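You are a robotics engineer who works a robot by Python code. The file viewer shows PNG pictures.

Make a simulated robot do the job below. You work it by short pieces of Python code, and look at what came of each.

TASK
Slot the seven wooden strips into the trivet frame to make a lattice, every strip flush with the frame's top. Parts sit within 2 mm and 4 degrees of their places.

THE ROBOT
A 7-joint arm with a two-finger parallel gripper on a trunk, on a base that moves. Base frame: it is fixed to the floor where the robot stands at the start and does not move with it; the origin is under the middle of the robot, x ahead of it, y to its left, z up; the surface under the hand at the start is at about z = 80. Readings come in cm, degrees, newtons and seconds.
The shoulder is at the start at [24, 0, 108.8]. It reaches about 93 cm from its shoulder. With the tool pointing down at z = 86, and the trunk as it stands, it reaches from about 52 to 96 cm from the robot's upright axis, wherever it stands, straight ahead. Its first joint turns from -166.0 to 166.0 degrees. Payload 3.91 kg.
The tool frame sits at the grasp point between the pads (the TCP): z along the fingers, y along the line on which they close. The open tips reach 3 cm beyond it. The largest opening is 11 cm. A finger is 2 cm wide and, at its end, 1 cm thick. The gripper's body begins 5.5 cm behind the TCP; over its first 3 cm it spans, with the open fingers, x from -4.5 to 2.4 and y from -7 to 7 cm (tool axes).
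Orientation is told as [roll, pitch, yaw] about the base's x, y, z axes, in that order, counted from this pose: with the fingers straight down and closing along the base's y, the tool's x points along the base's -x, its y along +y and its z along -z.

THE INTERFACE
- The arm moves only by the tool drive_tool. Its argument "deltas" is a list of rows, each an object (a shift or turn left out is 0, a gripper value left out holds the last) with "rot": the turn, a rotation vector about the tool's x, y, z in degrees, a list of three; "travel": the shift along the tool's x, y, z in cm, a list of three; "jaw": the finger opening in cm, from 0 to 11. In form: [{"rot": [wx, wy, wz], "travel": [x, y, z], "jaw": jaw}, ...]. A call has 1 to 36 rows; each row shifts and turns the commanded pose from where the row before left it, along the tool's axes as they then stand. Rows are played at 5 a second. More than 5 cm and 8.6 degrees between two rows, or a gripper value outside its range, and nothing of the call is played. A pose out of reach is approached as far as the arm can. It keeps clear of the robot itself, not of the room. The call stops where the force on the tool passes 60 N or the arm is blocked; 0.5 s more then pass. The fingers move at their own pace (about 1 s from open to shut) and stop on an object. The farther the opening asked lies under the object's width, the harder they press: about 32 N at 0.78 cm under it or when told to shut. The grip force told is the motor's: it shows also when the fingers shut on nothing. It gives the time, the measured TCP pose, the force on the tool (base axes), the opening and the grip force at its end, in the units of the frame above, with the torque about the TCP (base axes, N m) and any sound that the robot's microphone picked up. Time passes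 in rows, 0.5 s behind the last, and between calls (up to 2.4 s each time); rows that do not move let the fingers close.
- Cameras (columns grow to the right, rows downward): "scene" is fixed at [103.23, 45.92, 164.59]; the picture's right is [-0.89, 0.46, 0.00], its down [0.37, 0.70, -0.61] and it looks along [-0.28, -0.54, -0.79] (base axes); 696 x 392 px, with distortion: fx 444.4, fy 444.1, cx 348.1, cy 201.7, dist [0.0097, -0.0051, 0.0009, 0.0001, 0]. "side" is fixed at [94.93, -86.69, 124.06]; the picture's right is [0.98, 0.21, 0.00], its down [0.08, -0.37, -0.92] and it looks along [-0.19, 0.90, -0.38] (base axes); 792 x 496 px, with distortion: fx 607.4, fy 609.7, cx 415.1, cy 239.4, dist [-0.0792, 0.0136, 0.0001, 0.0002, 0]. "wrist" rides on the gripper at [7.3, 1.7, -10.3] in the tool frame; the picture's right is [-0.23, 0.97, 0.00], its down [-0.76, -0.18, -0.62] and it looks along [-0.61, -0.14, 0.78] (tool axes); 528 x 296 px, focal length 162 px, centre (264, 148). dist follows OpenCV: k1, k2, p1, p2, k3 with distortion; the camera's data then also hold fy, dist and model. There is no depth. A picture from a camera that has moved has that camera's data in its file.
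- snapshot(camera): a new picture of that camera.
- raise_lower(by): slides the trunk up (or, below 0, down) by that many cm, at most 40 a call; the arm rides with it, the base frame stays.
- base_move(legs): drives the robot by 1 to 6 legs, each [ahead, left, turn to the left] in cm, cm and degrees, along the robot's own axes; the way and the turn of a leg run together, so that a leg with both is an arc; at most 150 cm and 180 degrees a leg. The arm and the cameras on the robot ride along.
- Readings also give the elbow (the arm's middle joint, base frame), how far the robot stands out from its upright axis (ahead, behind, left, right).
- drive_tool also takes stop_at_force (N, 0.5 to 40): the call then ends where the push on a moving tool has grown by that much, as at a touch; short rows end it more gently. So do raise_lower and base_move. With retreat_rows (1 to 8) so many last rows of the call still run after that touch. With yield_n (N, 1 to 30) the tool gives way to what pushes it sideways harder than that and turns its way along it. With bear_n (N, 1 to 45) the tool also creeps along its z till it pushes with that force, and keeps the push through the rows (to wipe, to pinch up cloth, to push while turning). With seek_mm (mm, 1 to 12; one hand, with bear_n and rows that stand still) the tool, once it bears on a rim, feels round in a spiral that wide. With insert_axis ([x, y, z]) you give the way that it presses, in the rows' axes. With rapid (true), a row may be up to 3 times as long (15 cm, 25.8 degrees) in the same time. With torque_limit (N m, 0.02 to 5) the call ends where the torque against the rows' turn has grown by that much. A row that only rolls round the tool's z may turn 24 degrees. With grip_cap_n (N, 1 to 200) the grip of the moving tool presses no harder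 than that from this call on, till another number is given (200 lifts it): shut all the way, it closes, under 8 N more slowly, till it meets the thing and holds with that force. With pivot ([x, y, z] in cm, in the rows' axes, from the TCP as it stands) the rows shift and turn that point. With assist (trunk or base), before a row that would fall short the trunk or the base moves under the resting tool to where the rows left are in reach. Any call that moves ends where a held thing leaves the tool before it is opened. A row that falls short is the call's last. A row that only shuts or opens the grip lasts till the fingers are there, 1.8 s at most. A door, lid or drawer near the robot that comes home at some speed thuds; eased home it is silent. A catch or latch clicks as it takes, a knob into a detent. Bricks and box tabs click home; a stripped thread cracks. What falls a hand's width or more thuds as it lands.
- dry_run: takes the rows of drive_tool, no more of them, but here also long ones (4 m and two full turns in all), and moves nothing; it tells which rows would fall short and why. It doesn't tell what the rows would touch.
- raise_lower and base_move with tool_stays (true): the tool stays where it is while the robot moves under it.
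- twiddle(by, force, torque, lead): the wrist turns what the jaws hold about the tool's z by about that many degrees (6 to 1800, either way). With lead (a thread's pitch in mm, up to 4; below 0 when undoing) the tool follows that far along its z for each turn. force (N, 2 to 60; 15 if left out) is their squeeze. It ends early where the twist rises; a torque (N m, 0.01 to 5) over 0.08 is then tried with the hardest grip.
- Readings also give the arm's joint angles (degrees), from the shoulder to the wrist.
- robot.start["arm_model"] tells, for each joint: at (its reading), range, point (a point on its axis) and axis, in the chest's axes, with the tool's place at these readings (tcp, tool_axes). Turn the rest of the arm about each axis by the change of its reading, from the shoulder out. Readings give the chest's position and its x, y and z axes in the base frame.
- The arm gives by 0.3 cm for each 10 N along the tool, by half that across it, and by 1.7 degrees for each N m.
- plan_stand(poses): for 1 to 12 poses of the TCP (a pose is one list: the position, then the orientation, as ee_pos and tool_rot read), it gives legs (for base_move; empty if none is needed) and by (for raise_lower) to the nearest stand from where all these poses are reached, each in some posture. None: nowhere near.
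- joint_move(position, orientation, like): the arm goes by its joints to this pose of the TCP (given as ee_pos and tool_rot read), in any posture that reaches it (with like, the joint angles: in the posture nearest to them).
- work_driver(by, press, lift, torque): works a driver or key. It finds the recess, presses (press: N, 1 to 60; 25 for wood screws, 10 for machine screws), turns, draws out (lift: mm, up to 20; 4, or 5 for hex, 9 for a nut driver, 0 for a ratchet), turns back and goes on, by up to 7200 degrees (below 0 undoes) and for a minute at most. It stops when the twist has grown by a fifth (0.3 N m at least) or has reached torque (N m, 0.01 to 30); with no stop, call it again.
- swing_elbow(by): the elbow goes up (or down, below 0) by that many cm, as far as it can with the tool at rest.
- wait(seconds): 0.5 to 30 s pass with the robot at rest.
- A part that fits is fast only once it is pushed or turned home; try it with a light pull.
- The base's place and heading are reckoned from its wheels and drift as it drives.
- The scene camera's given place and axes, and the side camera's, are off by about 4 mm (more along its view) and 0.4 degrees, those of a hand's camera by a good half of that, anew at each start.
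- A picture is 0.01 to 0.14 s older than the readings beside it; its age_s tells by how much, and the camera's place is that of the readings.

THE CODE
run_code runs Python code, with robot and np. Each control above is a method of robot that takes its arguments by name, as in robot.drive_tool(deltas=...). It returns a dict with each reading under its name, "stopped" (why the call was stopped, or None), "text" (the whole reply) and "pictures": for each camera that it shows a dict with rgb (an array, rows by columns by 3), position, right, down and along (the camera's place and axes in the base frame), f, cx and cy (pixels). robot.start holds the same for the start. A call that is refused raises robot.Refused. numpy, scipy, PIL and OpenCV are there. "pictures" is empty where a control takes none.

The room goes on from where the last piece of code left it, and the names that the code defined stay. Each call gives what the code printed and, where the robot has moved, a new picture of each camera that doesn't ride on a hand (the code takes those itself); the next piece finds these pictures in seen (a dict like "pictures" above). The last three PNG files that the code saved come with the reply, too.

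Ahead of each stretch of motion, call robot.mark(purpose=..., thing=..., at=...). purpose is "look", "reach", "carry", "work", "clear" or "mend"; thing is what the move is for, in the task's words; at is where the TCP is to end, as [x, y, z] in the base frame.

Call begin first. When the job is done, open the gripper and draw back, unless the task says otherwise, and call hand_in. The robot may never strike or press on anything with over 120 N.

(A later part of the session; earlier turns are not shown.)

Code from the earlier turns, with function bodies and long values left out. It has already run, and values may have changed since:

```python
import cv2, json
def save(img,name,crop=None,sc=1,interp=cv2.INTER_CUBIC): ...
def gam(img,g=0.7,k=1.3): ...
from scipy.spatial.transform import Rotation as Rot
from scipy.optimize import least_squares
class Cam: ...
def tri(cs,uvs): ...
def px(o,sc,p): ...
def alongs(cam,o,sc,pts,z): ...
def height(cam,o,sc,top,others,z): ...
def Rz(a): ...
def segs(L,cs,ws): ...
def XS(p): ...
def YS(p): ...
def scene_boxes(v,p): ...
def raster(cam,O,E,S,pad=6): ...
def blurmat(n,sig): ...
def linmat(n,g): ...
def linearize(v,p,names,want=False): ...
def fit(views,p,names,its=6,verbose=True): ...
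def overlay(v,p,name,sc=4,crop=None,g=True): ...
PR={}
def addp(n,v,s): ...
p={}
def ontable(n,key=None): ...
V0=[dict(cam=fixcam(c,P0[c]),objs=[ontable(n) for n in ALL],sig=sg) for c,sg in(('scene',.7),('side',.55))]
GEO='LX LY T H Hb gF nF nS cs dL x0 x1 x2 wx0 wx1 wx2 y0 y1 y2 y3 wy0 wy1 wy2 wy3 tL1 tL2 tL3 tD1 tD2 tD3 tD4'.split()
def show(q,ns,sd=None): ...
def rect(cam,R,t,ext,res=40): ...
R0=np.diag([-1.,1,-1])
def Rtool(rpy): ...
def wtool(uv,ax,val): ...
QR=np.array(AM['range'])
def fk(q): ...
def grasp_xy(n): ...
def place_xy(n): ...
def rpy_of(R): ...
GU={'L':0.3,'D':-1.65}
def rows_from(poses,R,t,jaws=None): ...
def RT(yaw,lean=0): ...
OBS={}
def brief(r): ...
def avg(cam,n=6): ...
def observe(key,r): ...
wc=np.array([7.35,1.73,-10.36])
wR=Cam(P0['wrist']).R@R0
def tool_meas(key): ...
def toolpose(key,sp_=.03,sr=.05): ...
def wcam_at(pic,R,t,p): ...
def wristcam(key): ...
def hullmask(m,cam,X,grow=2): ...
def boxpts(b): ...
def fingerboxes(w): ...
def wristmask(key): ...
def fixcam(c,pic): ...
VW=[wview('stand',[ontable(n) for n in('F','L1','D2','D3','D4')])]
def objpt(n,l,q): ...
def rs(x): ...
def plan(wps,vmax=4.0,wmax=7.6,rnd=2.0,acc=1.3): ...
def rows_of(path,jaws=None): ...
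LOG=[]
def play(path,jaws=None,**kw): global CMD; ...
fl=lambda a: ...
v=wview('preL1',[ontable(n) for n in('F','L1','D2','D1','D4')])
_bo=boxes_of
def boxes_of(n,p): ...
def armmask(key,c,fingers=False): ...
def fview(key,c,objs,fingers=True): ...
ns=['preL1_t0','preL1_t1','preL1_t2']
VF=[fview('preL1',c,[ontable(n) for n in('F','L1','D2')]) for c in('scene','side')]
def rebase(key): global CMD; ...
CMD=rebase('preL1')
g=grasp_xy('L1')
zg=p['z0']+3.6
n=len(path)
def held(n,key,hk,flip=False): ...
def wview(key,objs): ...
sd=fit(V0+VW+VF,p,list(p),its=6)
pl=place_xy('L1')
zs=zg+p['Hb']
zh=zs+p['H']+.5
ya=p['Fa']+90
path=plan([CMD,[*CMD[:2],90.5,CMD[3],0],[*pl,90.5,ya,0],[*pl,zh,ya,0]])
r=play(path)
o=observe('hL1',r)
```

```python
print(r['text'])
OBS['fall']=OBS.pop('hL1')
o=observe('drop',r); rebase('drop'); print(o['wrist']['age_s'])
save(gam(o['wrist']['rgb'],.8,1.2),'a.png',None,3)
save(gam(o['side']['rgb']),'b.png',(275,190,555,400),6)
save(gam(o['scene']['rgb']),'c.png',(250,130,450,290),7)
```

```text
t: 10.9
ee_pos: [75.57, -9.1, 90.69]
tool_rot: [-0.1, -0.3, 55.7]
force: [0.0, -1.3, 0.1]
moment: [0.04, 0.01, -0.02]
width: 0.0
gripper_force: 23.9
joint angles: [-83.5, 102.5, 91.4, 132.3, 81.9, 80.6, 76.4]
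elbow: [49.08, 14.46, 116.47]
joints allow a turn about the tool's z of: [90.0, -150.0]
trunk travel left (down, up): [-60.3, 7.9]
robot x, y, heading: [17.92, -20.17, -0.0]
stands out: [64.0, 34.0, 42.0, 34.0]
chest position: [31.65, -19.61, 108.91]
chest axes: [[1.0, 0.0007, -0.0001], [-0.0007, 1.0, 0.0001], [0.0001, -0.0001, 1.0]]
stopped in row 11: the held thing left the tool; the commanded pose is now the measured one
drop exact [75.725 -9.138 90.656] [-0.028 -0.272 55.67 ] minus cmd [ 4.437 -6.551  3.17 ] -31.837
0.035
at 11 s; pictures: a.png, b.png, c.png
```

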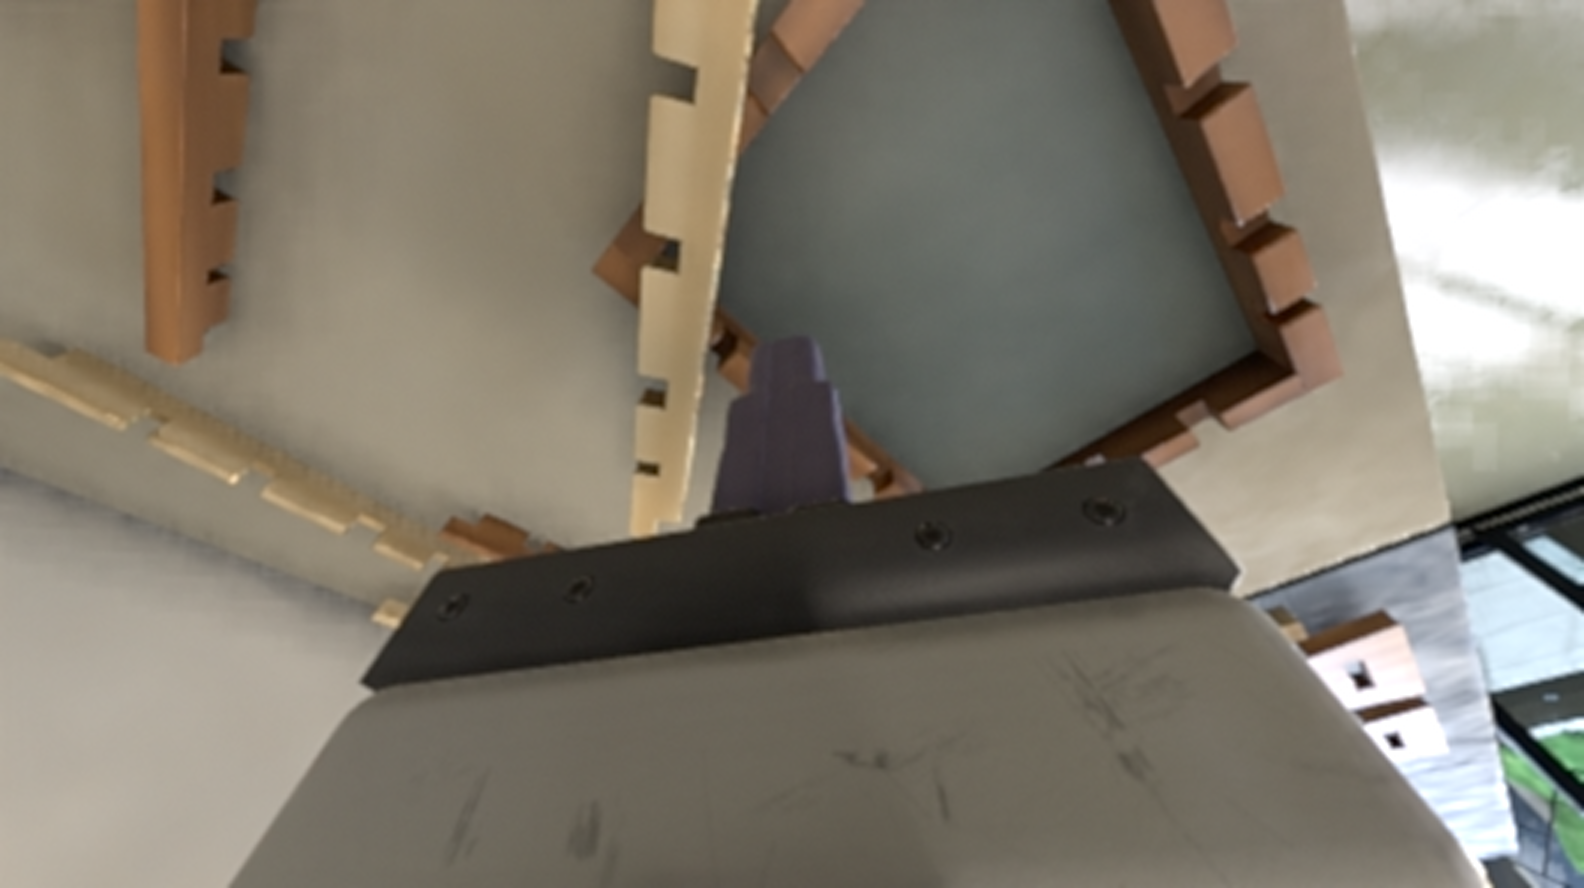

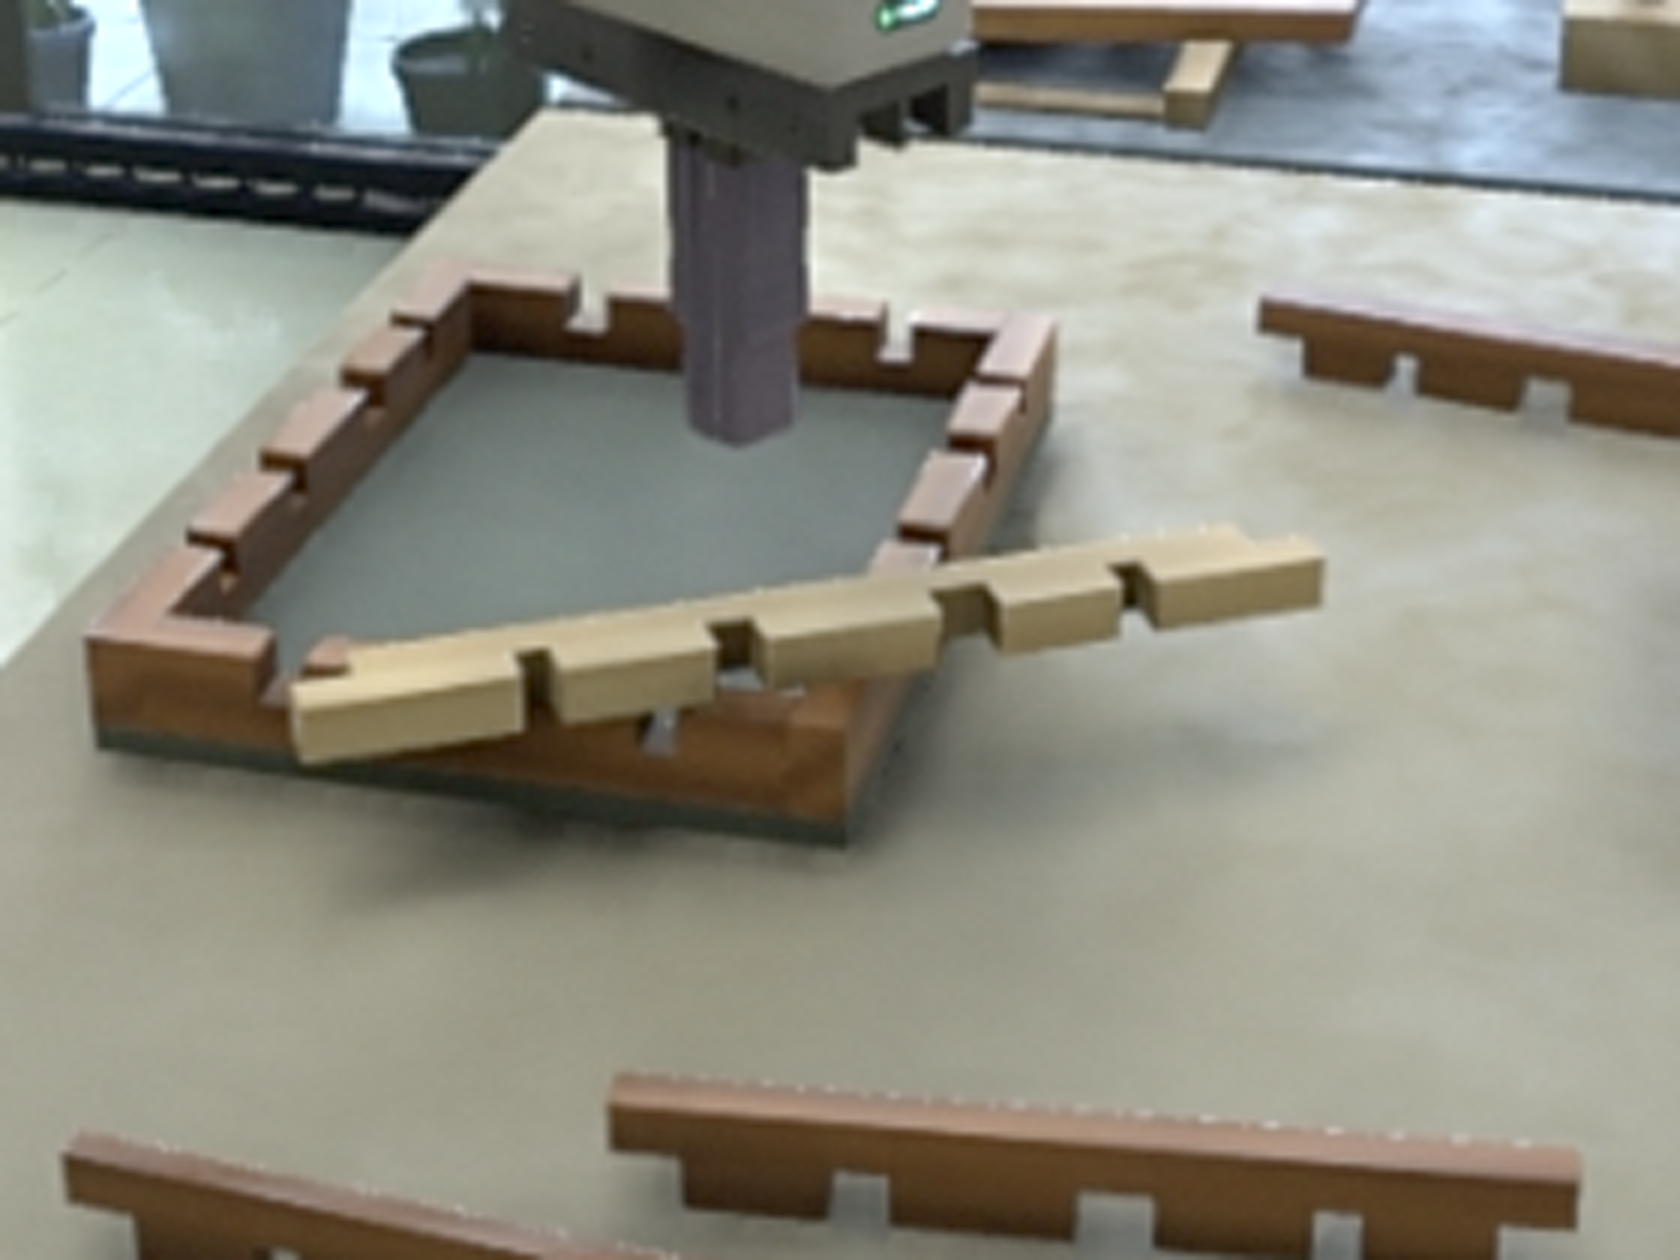

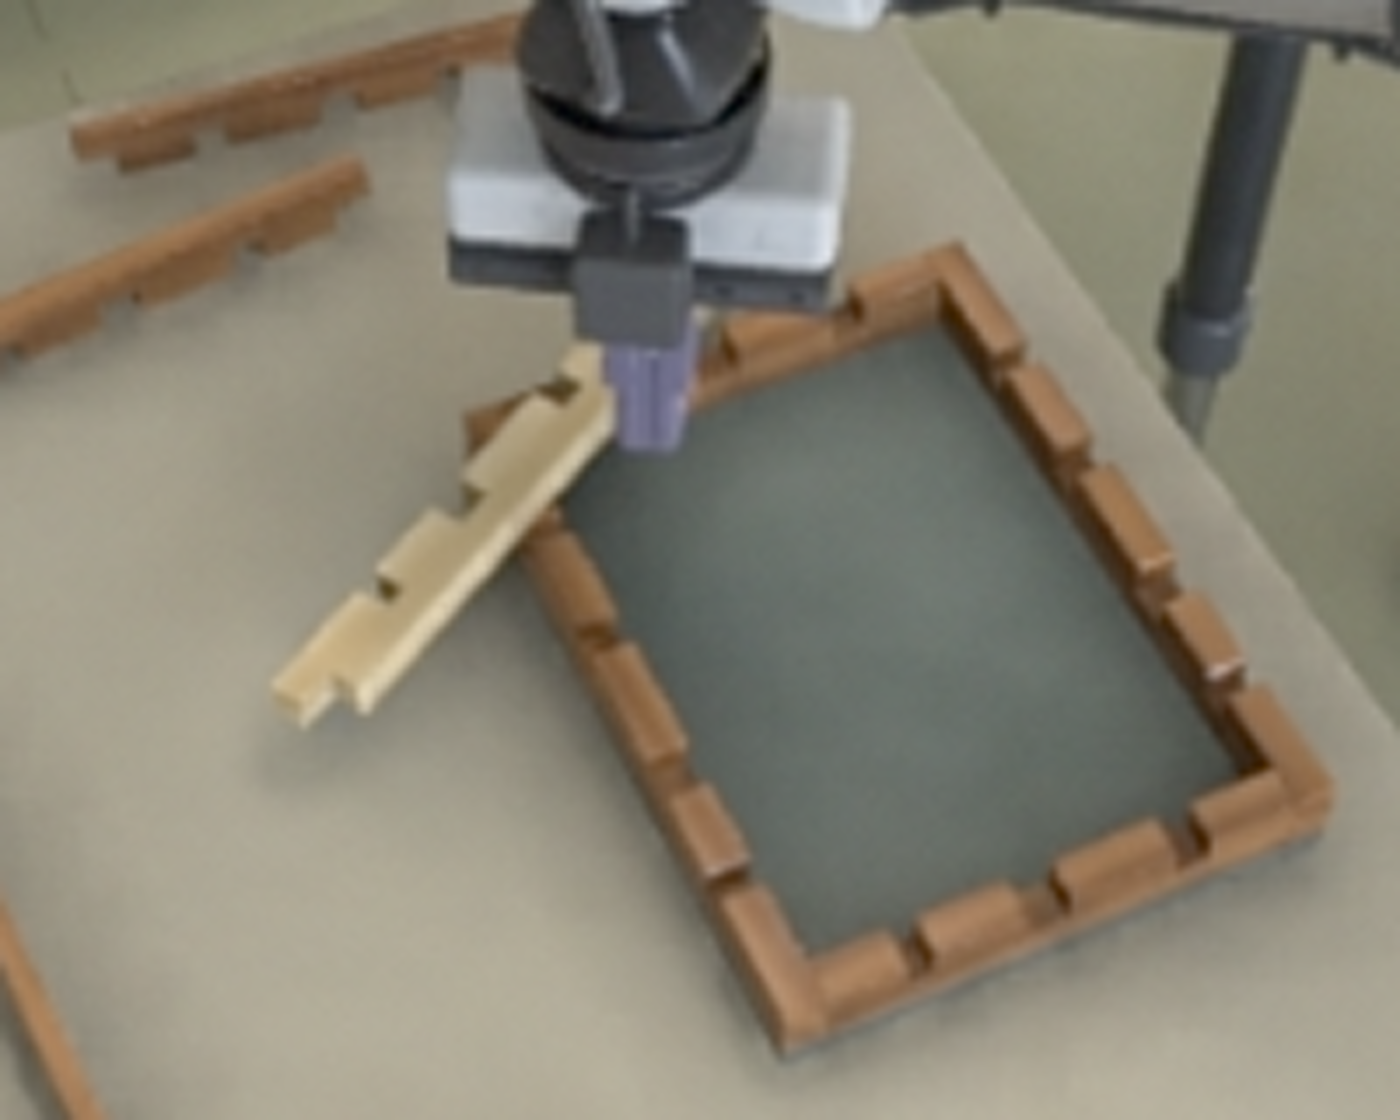

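```python
CMD=rebase('drop'); toolpose('drop',.015,.02)
SC=V0[0]['cam'](p);SD=V0[1]['cam'](p); ztop=p['z0']+p['H']+p['Hb']
a=SD.plane(px((275,190),6,(300,708)),ztop+1.4); b=SD.plane(px((275,190),6,(1326,557)),ztop+1.4); print(a,b,np.linalg.norm(b-a))
addp('fx',(a+b)[0]/2,2);addp('fy',(a+b)[1]/2,2);addp('fa',np.degrees(np.arctan2(*(b-a)[1::-1])),5);addp('fz',.69,.3);addp('fr',90,5);addp('fp',0,3)
fallen=('L1',lambda p:(Rz(p['fa'])@Rot.from_euler('xy',[p['fr'],p['fp']],degrees=True).as_matrix(),np.array([p['fx'],p['fy'],p['z0']+p['H']+p['Hb']+p['fz']])))
for c in 'xya': addp('F1'+c,p['F'+c],1)
VD=[wview('drop',[ontable('F','F1'),ontable('D2'),ontable('L2'),fallen])]+[fview('drop',c,[ontable('F','F1'),fallen]) for c in('scene','side')]
fit(VD,p,['fx','fy','fa','F1x','F1y','F1a'],its=8,verbose=False)
sd=fit(V0+VW+VF+VD,p,list(p),its=6); show(p,[n for n in p if n[0] in'fwFz' or n.startswith('drop')],sd)
overlay(VD[0],p,'a.png',3);overlay(VD[2],p,'b.png',6)
Rs,ts=fallen[1](p); RF,tF=ontable('F','F1')[1](p)
im=np.full((900,1400,3),255,np.uint8)
def d2(X): q=(X-ts)@Rs; return np.round(np.stack([700+q[:,0]*45,500+q[:,2]*45],1)).astype(np.int32)
for b in boxes_of('F',p)[:-1]:
    if b[5]==0: cv2.fillConvexPoly(im,cv2.convexHull(d2(boxpts(b)@RF.T+tF)),(190,130,90))
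for b in boxes_of('L1',p): cv2.polylines(im,[cv2.convexHull(d2(boxpts(b)@Rs.T+ts))],True,(0,0,0),1)
for l in range(-12,13,2): cv2.putText(im,str(l),(690+l*45,530),0,.5,(0,0,255))
save(im,'c.png')
```

```text
drop exact [75.725 -9.138 90.656] [-0.028 -0.272 55.67 ] minus cmd [ 4.437 -6.551  3.17 ] -31.837
[ 67.984 -19.471  84.798] [89.537 -7.508 84.798] 24.65069564692734
0 [2.374 2.637 2.752 2.873 3.017 2.272 2.459 4.165 2.67  3.164] step 0.223 fr
1 [2.374 2.635 2.749 2.871 3.021 2.27  2.464 3.628 2.493 2.967] step 0.087 fr
2 [2.372 2.637 2.75  2.875 3.023 2.27  2.469 3.393 2.492 2.92 ] step 0.058 fr
3 [2.371 2.637 2.752 2.873 3.022 2.27  2.473 3.361 2.495 2.898] step 0.031 fr
4 [2.372 2.638 2.753 2.873 3.022 2.269 2.477 3.353 2.492 2.899] step 0.010 hL1gr1
5 [2.371 2.638 2.751 2.874 3.023 2.268 2.478 3.352 2.493 2.902] step 0.021 fr
wx0=1.219(0.009) wx1=1.521(0.010) wx2=0.928(0.008) wy0=0.908(0.004) wy1=1.207(0.007) wy2=1.505(0.008) wy3=0.924(0.009) z0=80.061(0.030) Fx=70.744(0.021) Fy=-2.683(0.024) Fa=-2.819(0.059) wr0=0.059(0.031) wt0=0.142(0.012) wr1=0.226(0.039) wt1=0.099(0.021) wr2=-0.129(0.046) wt2=-0.279(0.029) wf=0.041(0.127) drop_t0=-0.036(0.013) drop_r0=0.003(0.017) drop_t1=-0.020(0.013) drop_r1=-0.016(0.018) drop_t2=-0.021(0.011) drop_r2=-0.000(0.016) fx=78.802(0.012) fy=-13.436(0.015) fa=28.768(0.062) fz=0.731(0.005) fr=90.535(0.139) fp=-0.001(0.022) F1x=70.743(0.021) F1y=-2.686(0.024) F1a=-2.851(0.060)
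at 11 s; pictures: a.png, b.png, c.png
```

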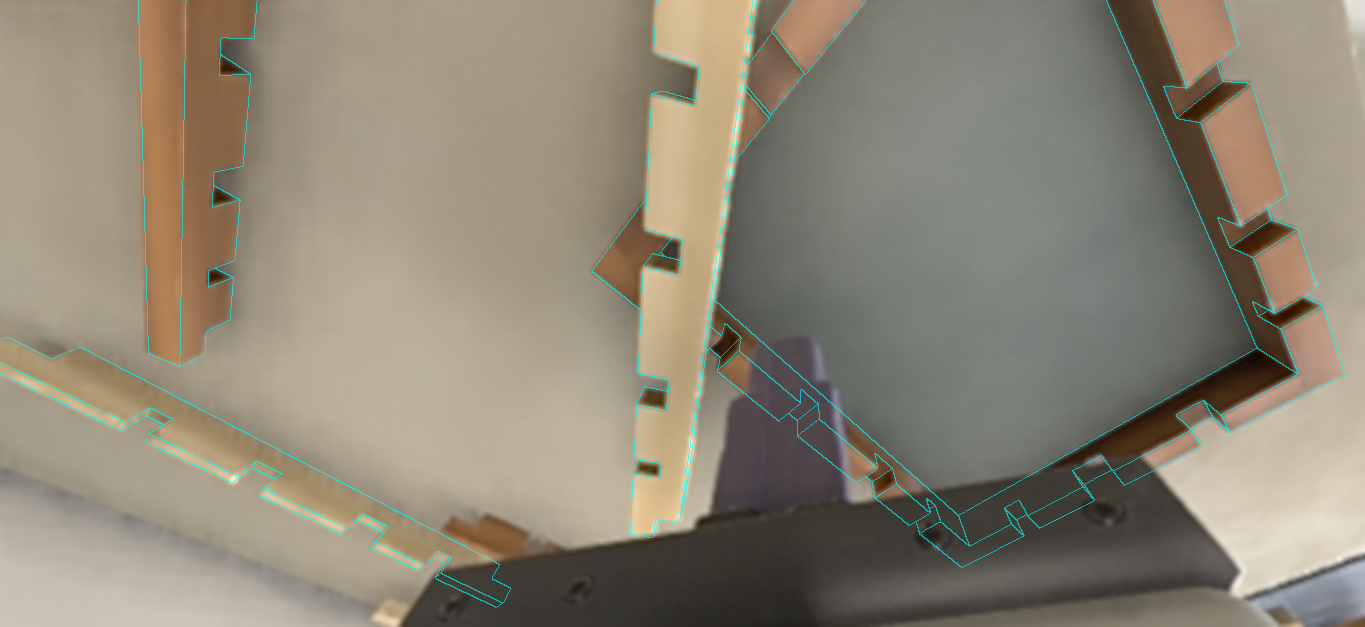

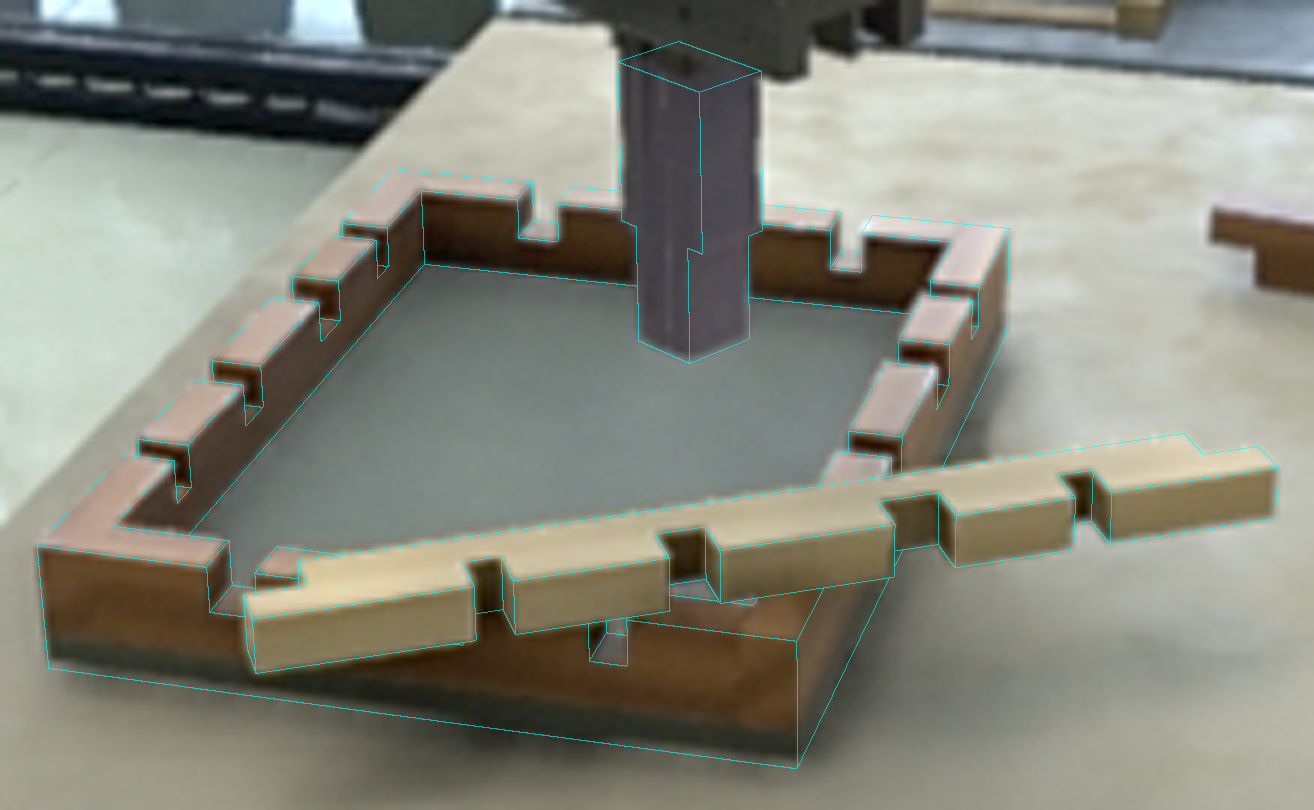

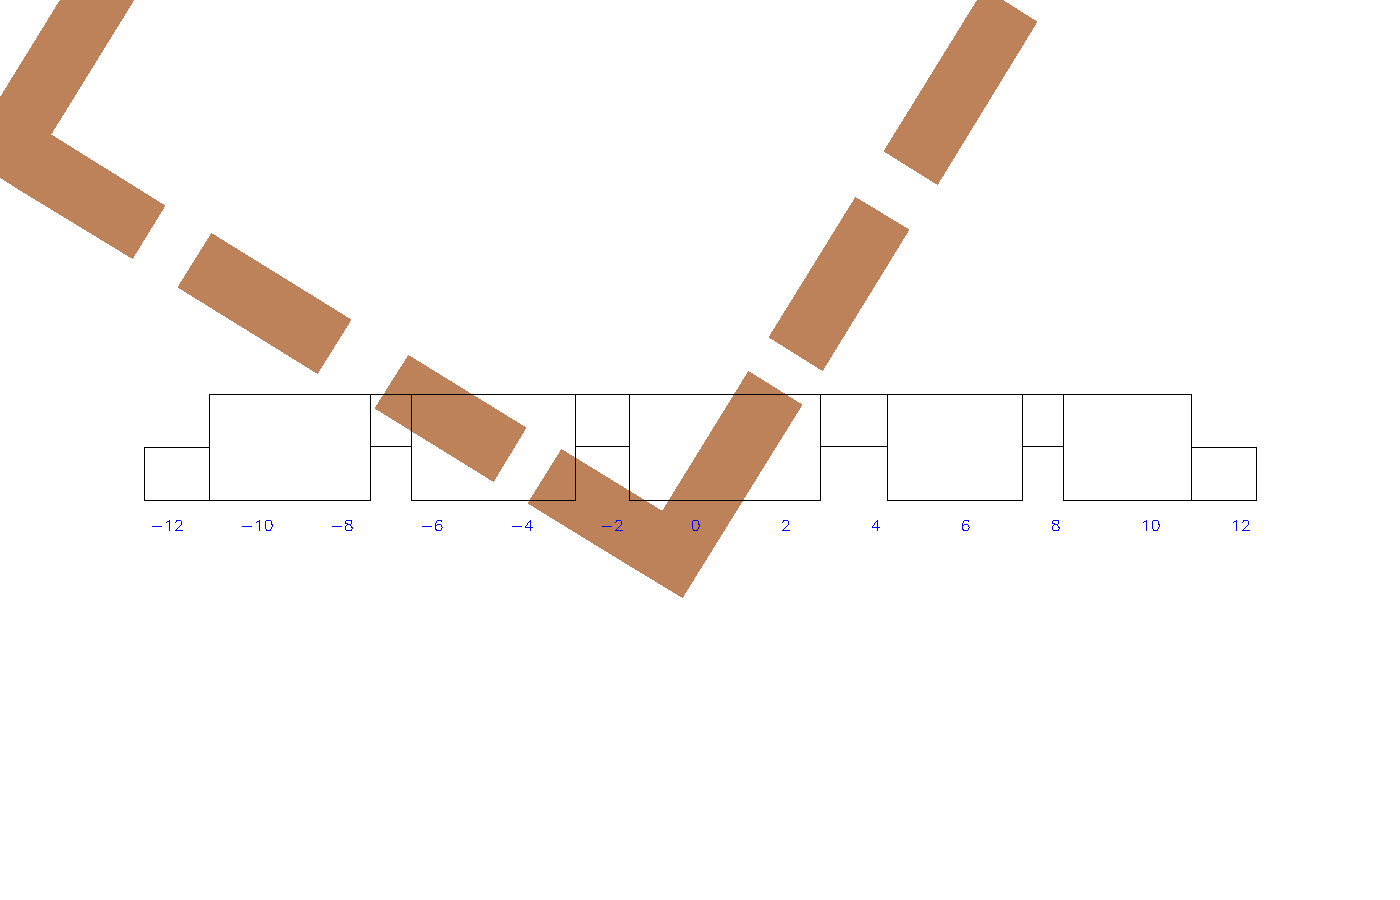

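```python
def side_grasp(phi,l=5.4,depth=1.85):
    de=np.radians(90-phi); A=Rz(p['fa']); uu=-A[:,1]; zz=np.array([0,0,1.]); ztop=p['z0']+p['H']+p['Hb']
    piv=np.array([p['fx'],p['fy'],ztop])+A[:,0]*l-uu*p['H']
    u2=uu*np.cos(de)+zz*np.sin(de); n2=-uu*np.sin(de)+zz*np.cos(de)
    return Rtool([phi,0,p['fa']]),piv+n2*.7+u2*(p['H']-depth+3)
Rn,tn=tool_meas('drop')
def ik(R,t,qs,chest,w=0.002):
    f=lambda q:(lambda k:np.r_[k[0]+chest-t,Rot.from_matrix(k[1].T@R).as_rotvec()*30,(q-qs)*w])(fk(q))
    o=least_squares(f,np.clip(qs,QR[:,0]+.1,QR[:,1]-.1),bounds=(QR[:,0],QR[:,1])); return o.x,np.linalg.norm(o.fun[:6])
chest=np.array(r['chest position']); qn=np.array(r['joint angles'])
for phi in(35,45,50,55,60,65,70):
    R,t=side_grasp(phi); pre=t-R[:,2]*5
    print(phi,t,robot.dry_run(deltas=rows_from([(R,pre),(R,t)],Rn,tn))['text'])
    q,e=ik(R,t,qn,chest); print('   ',q,round(e,3),'elbow',fk(q)[2][3]+chest,'wrist',fk(q)[2][5]+chest)
```

```text
35 [ 83.093 -10.032  86.669] every row is in reach
    [-50.354 103.311 108.212 109.291  86.214 103.545  95.547] 0.001 elbow [ 66.751   5.421 116.123] wrist [ 88.745 -20.343 103.461]
45 [ 83.357 -10.511  86.369] every row is in reach
    [-43.929 102.084 111.974 104.911  86.268 110.854  93.955] 0.001 elbow [ 69.478   2.645 115.152] wrist [ 90.325 -23.221 100.865]
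50 [ 83.478 -10.731  86.185] every row is in reach
    [-40.95  101.148 113.866 102.583  86.389 114.48   93.396] 0.001 elbow [ 70.656   1.281 114.466] wrist [ 91.028 -24.501  99.362]
55 [ 83.591 -10.937  85.98 ] every row is in reach
    [-36.709 102.771 118.611 100.182  84.136 115.     93.269] 0.001 elbow [ 71.953  -0.886 115.216] wrist [ 91.664 -25.661  97.738]
60 [ 83.694 -11.126  85.754] every row is in reach
    [-32.036 104.467 124.138  97.723  81.426 115.     93.507] 0.001 elbow [ 73.174  -3.335 115.982] wrist [ 92.231 -26.692  96.004]
65 [ 83.788 -11.297  85.511] every row is in reach
    [-27.164 105.731 129.987  95.218  78.661 115.     94.078] 0.001 elbow [ 74.266  -5.918 116.483] wrist [ 92.722 -27.587  94.175]
70 [ 83.872 -11.45   85.252] every row is in reach
    [-22.117 106.534 136.142  92.682  75.84  115.     94.985] 0.001 elbow [ 75.218  -8.611 116.71 ] wrist [ 93.135 -28.339  92.264]
at 11 s; pictures: scene, side
```

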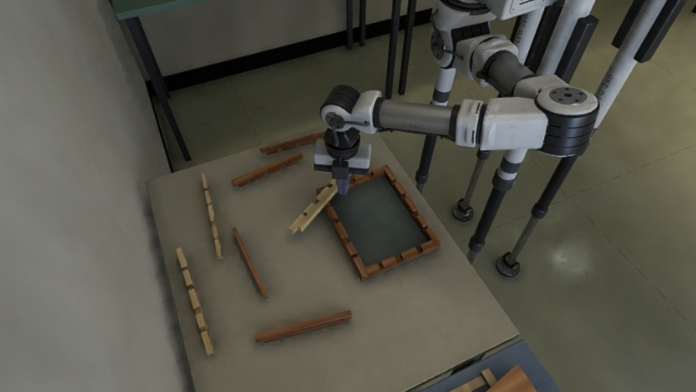

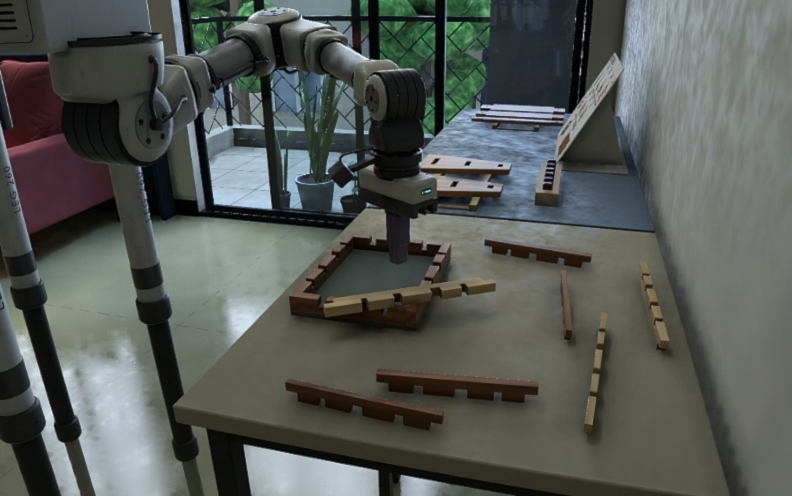

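```python
src2=r'''
def RQ(q): return Rtool([q[4],q[5],q[3]])
def plan(wps,vmax=4.0,wmax=7.6,rnd=2.0,acc=1.3):
    """wps: [x,y,z,yaw,roll,pitch]; corners rounded, eased ends"""
    Wp=np.array(wps,float); k=vmax/wmax
    pts=[Wp[0]]
    def ln(d): return max(np.linalg.norm(d[:3]),np.linalg.norm(d[3:])*k)
    for i in range(1,len(Wp)-1):
        a=Wp[i-1]-Wp[i]; b=Wp[i+1]-Wp[i]
        A=Wp[i]+a*min(.5,rnd*2/ln(a)); B=Wp[i]+b*min(.5,rnd*2/ln(b))
        for u in np.linspace(0,1,20): pts.append((1-u)**2*A+2*u*(1-u)*Wp[i]+u*u*B)
    pts.append(Wp[-1]); pts=np.array(pts); S_=np.r_[0,np.cumsum([ln(d)+1e-9 for d in np.diff(pts,axis=0)])]
    n=1
    while True:
        i=np.arange(n); v=np.minimum(vmax,acc*np.minimum(i+.5,n-i-.5))
        if v.sum()>=S_[-1]: break
        n+=1
    ss=np.cumsum(v)/v.sum()*S_[-1]
    return np.stack([np.interp(ss,S_,pts[:,j]) for j in range(6)],1)
def rows_of(path,jaws=None):
    return rows_from([(RQ(q),np.array(q[:3])) for q in path],RQ(CMD),CMD[:3],jaws)
def exact():
    W=Cam(robot.snapshot(camera='wrist')['pictures']['wrist']); R=W.R.T@wR; e=rpy_of(R)
    return np.array([*(W.c-R@wc),CMD[3]+(e[2]-CMD[3]+180)%360-180,e[0],e[1]])
def play(path,jaws=None,**kw):
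    global CMD
    r=robot.drive_tool(deltas=rows_of(path,jaws),**kw); CMD=np.array(path[-1],float); brief(r); e=exact()
    print('  cmd',CMD,'exact-cmd',e-CMD); LOG.append((CMD.copy(),e,{k:v for k,v in r.items() if k!='pictures'}))
    if r['stopped']: CMD=e
    return r
def surf(b,st=.4):
    b=np.array(b,float); lo=np.minimum(b[:3],b[3:]); hi=np.maximum(b[:3],b[3:])
    g=np.stack(np.meshgrid(*[np.linspace(lo[i],hi[i],int((hi[i]-lo[i])/st)+2) for i in range(3)],indexing='ij'),-1); m=np.ones(g.shape[:3],bool); m[1:-1,1:-1,1:-1]=False
    return g[m]
def dist_to(X,objs):
    best=(X[:,2].min()-p['z0'],'table'); dw=(p['L3x']+5.9+.045*(X[:,1]-p['L3y'])-X[:,0]).min()
    if dw<best[0]: best=(dw,'wall')
    for n,fn in objs:
        R,t=fn(p); q=(X-t)@R; B=boxes_of(n,p)
        q=q[np.linalg.norm(np.maximum(np.maximum(B[:,:3].min(0)-q,q-B[:,3:].max(0)),0),axis=1)<best[0]]
        if len(q):
            d=np.linalg.norm(np.maximum(np.maximum(B[None,:,:3]-q[:,None],q[:,None]-B[None,:,3:]),0),axis=2).min()
            if d<best[0]: best=(d,n)
    return '%.2f %s'%best
BODY=np.vstack([surf(b,1.) for b in([-2.4,-5.4,-11,2.4,5.4,-5.5],[-4.5,-2,-10.5,-2,2,-5.5],[-4.5,-4.5,-27,4.5,4.5,-11],[3,-.5,-14,10.3,4.3,-8.8])])
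def clear(path,jaws,objs,heldpts=None):
    for q,w in zip(path,jaws):
        R=RQ(q); F=np.vstack([surf(b) for b in fingerboxes(w)])
        print(q,'%.1f'%w,'fing',dist_to(F@R.T+q[:3],objs),'| body',dist_to(BODY@R.T+q[:3],objs),'| held',dist_to(heldpts@R.T+q[:3],objs) if heldpts is not None else '')
'''
open('lib2.py','w').write(src2); exec(src2)
CMD=np.array([*CMD[:4],0,0]); CMD=exact(); print(CMD)
PHI=65
R,t=side_grasp(PHI,5.4,2.15); Q=lambda t,roll=PHI:[*t,p['fa'],roll,0]
pre=t-R[:,2]*3.0
path=plan([CMD,Q(t-R[:,2]*6.5+[0,0,2.6],PHI-9),Q(t-R[:,2]*5.5),Q(pre)],vmax=3.2,wmax=7); jw=np.minimum(np.linspace(.6,8,len(path)),4.8)
REST=[ontable(n) for n in('F','L2','L3','D1','D2','D3','D4')]
clear(path,jw,REST+[fallen])
p2=plan([path[-1],Q(t)],acc=.7); clear(p2,[4.7]*9,REST+[fallen])
print(robot.dry_run(deltas=rows_of(np.vstack([path,p2])))['text'])
```

```text
[75.725 -9.138 90.656 55.67  -0.028 -0.272]
[75.954 -9.288 90.657 55.1    1.16  -0.266] 0.6 fing 3.00 L1 | body 11.23 L1 | held 
[76.638 -9.739 90.662 53.39   4.722 -0.249] 1.2 fing 2.72 L1 | body 10.89 L1 | held 
[ 77.762 -10.478  90.67   50.583  10.567  -0.221] 1.7 fing 2.54 L1 | body 10.45 L1 | held 
[ 78.885 -11.217  90.678  47.777  16.412  -0.192] 2.3 fing 2.37 L1 | body 10.28 L1 | held 
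[ 80.008 -11.956  90.686  44.97   22.257  -0.164] 2.9 fing 2.18 L1 | body 10.34 L1 | held 
[ 81.131 -12.695  90.694  42.164  28.103  -0.135] 3.4 fing 2.35 L1 | body 10.46 L1 | held 
[ 82.255 -13.434  90.702  39.357  33.948  -0.107] 4.0 fing 2.71 L1 | body 10.83 L1 | held 
[ 83.378 -14.174  90.71   36.55   39.793  -0.079] 4.6 fing 3.32 L1 | body 10.77 D2 | held 
[ 84.501 -14.913  90.718  33.744  45.638  -0.05 ] 4.8 fing 4.06 L1 | body 9.62 D2 | held 
[ 85.576 -15.607  90.646  31.03   51.526  -0.023] 4.8 fing 4.75 L1 | body 8.48 D2 | held 
[ 86.259 -15.938  89.95   29.071  57.696  -0.003] 4.8 fing 4.76 L1 | body 7.02 D2 | held 
[ 85.948 -15.231  87.886  28.768  64.024   0.   ] 4.8 fing 3.36 L1 | body 4.90 D2 | held 
[ 85.229 -13.921  86.907  28.768  65.      0.   ] 4.8 fing 1.82 L1 | body 4.28 table | held 
[ 84.966 -13.442  86.652  28.768  65.      0.   ] 4.8 fing 1.29 L1 | body 4.02 table | held 
[ 84.865 -13.259  86.555  28.768  65.      0.   ] 4.7 fing 1.08 L1 | body 3.92 table | held 
[ 84.564 -12.709  86.262  28.768  65.      0.   ] 4.7 fing 0.71 L1 | body 3.63 table | held 
[ 84.06  -11.792  85.775  28.768  65.      0.   ] 4.7 fing 0.71 L1 | body 3.14 table | held 
[ 83.758 -11.242  85.482  28.768  65.      0.   ] 4.7 fing 0.71 L1 | body 2.85 table | held 
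[ 83.658 -11.059  85.385  28.768  65.      0.   ] 4.7 fing 0.70 L1 | body 2.75 table | held 
every row is in reach
at 11 s; pictures: scene, side
```

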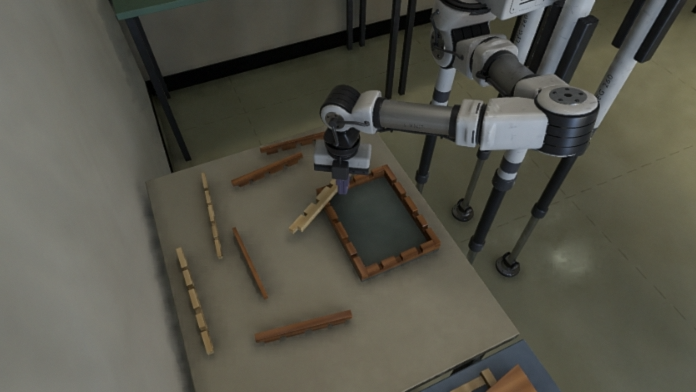

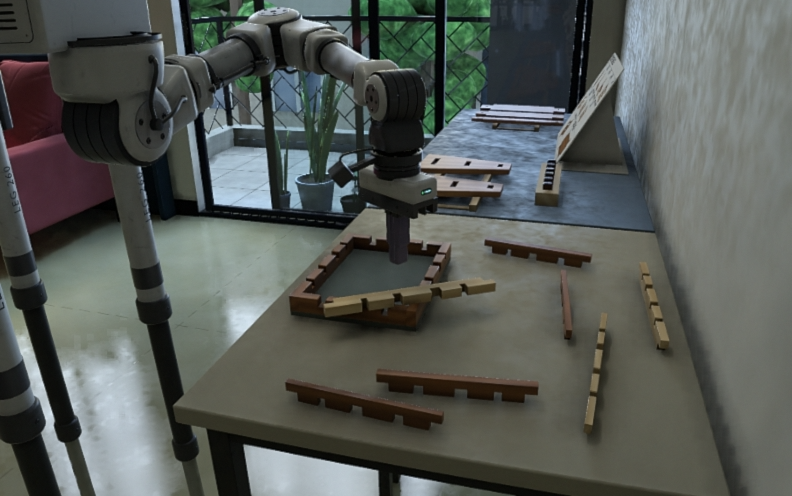

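```python
robot.mark(purpose='mend',thing='fallen thick light strip',at=fl(t))
r=play(path,jw)
o=observe('preM',r)
save(gam(o['wrist']['rgb'],.8,1.2),'a.png',None,3)
toolpose('preM',.015,.02)
VM=[wview('preM',[ontable('F'),ontable('D3'),ontable('D4'),fallen])]+[fview('preM',c,[ontable('F'),fallen]) for c in('scene',)]
overlay(VM[0],p,'b.png',3)
```

```text
{'stopped': None, 't': 14.7, 'ee_pos': [84.84, -13.58, 86.47], 'tool_rot': [64.9, 0.0, 28.9], 'force': [0.3, 0.1, -0.1], 'moment': [0.02, 0.0, -0.03], 'width': 4.66, 'gripper_force': 0.1, 'joint angles': [-22.7, 108.1, 132.2, 92.5, 74.6, 113.9, 95.5], 'chest position': [31.64, -19.6, 108.87]}
  > joints allow a turn about the tool's z of: [70.0, -270.0]
  cmd [ 84.966 -13.442  86.652  28.768  65.      0.   ] exact-cmd [-0.074  0.078 -0.103  0.03  -0.154  0.165]
at 15 s; pictures: scene, side, a.png, b.png
```

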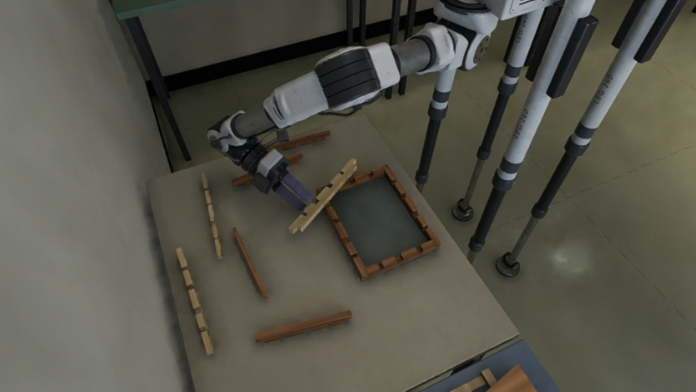

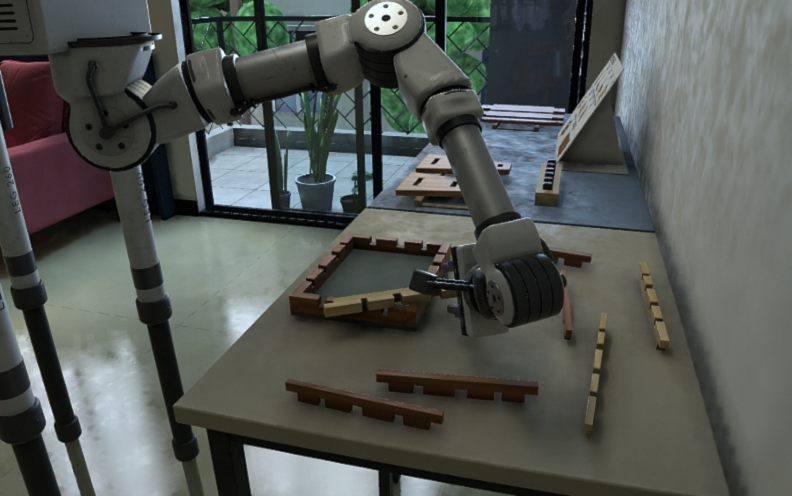

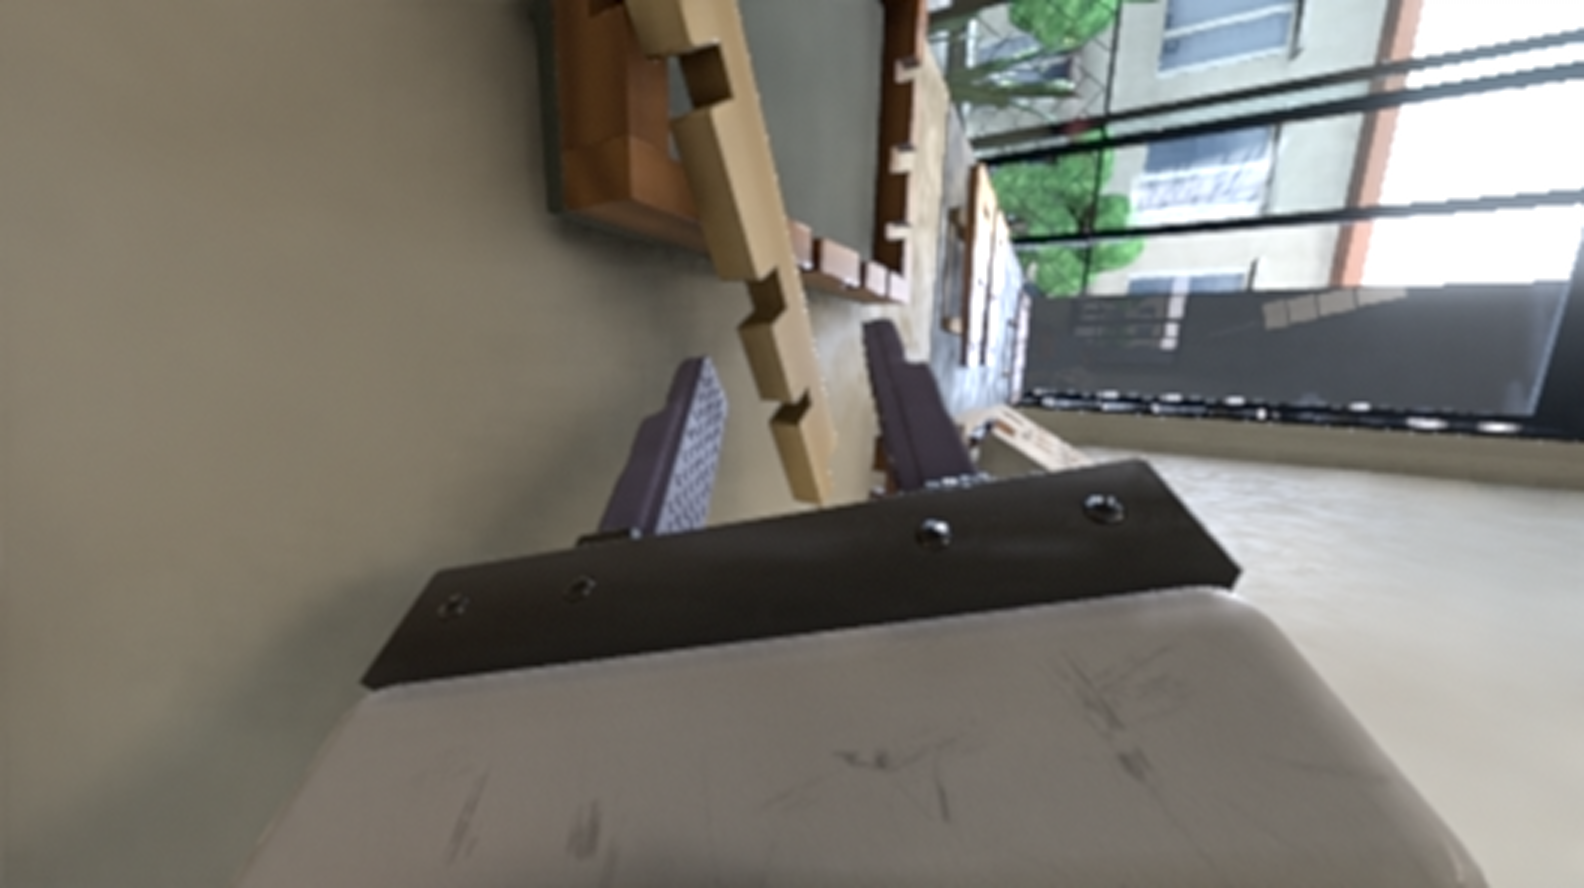

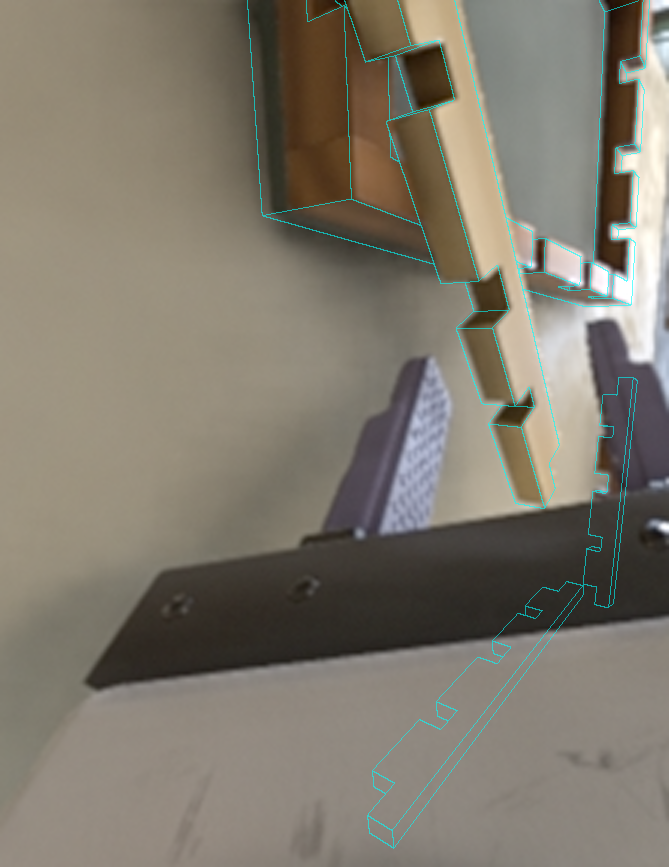

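```python
_bo2=boxes_of
def boxes_of(n,p):
    B=_bo2(n,p)
    if n=='F': B[-1,2]=-p['H']-p['Hp']
    return B
addp('Hp',.62,.2)
for i in range(3): PR['drop_t%d'%i]=(0,.06); PR['drop_r%d'%i]=(0,.15)
VM[0]['objs']=[ontable('F'),fallen]
sd=fit(V0+VW+VF+VD+VM,p,list(p),its=6); show(p,[n for n in p if n in GEO or n[0] in'fwFzH' or n.startswith(('drop','preM'))],sd)
CMD=exact()
R,t=side_grasp(PHI,5.4,2.15); R,t2=side_grasp(PHI,5.4,1.95); t2=t2+[0,0,.04]
p2=plan([CMD,Q(t)],acc=.7); cl=np.array([Q(t+(t2-t)*k) for k in(0,0,0,.15,.5,1,1,1)])
r=play(np.vstack([p2,cl]),[None]*len(p2)+[3.9,3.3,2.8,2.3,1.8,1.3,0,0])
o=observe('gM',r)
save(gam(o['wrist']['rgb'],.8,1.2),'a.png',None,3)
```

```text
0 [2.371 2.632 2.753 2.874 3.023 2.266 2.468 3.35  2.491 2.897 5.215 2.519] step 0.154 scenet2
1 [2.373 2.609 2.752 2.875 3.022 2.265 2.43  3.343 2.486 2.848 4.255 2.517] step 0.090 scenet2
2 [2.372 2.608 2.75  2.875 3.026 2.265 2.43  3.34  2.488 2.851 3.783 2.518] step 0.063 fr
3 [2.371 2.61  2.751 2.876 3.027 2.264 2.43  3.335 2.49  2.851 3.752 2.518] step 0.018 fr
4 [2.371 2.61  2.749 2.877 3.026 2.265 2.429 3.335 2.491 2.852 3.75  2.519] step 0.008 fr
5 [2.37  2.61  2.75  2.878 3.025 2.265 2.43  3.337 2.488 2.851 3.747 2.518] step 0.004 hL1gr0
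LX=18.783(0.032) LY=24.803(0.042) T=1.389(0.003) H=2.369(0.005) Hb=1.000(0.005) cs=0.109(0.014) dL=-0.001(0.002) x0=-4.401(0.009) x1=0.599(0.005) x2=4.899(0.009) wx0=1.224(0.008) wx1=1.532(0.009) wx2=0.941(0.008) y0=-6.899(0.012) y1=-2.181(0.006) y2=3.423(0.007) y3=7.634(0.014) wy0=0.911(0.005) wy1=1.199(0.006) wy2=1.501(0.007) wy3=0.920(0.008) tL1=1.380(0.004) tL2=0.804(0.006) tL3=1.108(0.008) tD1=0.781(0.008) tD2=1.065(0.006) tD3=1.357(0.018) tD4=0.799(0.011) z0=80.102(0.021) Fx=70.640(0.028) Fy=-2.675(0.032) Fa=-2.653(0.042) gF=-0.001(0.002) nF=0.022(0.005) nS=0.020(0.004) wr0=0.023(0.027) wt0=0.113(0.011) wr1=0.136(0.026) wt1=0.141(0.013) wr2=-0.040(0.032) wt2=-0.373(0.024) wf=0.015(0.110) drop_t0=-0.112(0.019) drop_r0=0.083(0.032) drop_t1=-0.007(0.021) drop_r1=-0.090(0.032) drop_t2=-0.007(0.015) drop_r2=0.028(0.026) fx=78.749(0.015) fy=-13.435(0.018) fa=28.915(0.047) fz=0.725(0.004) fr=90.632(0.110) fp=-0.000(0.019) F1x=70.641(0.028) F1y=-2.681(0.033) F1a=-2.685(0.045) preM_t0=-0.023(0.012) preM_r0=-0.013(0.018) preM_t1=-0.023(0.014) preM_r1=0.002(0.018) preM_t2=-0.011(0.013) preM_r2=-0.006(0.018) Hp=0.813(0.010)
{'stopped': None, 't': 18.2, 'ee_pos': [83.62, -11.41, 85.64], 'tool_rot': [65.0, -0.5, 28.9], 'force': [-0.5, -0.4, -0.6], 'moment': [-0.02, -0.02, 0.01], 'width': 1.34, 'gripper_force': 32.2, 'joint angles': [-25.2, 108.4, 133.2, 95.7, 76.0, 112.2, 94.3], 'chest position': [31.64, -19.6, 108.87]}
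  > mean force: [-0.26, -0.1, 0.02]
  > joints allow a turn about the tool's z of: [70.0, -270.0]
  cmd [ 83.686 -11.204  85.59   28.915  65.      0.   ] exact-cmd [-0.165 -0.051 -0.011 -0.033  0.072 -0.341]
at 18 s; pictures: scene, side, a.png
```

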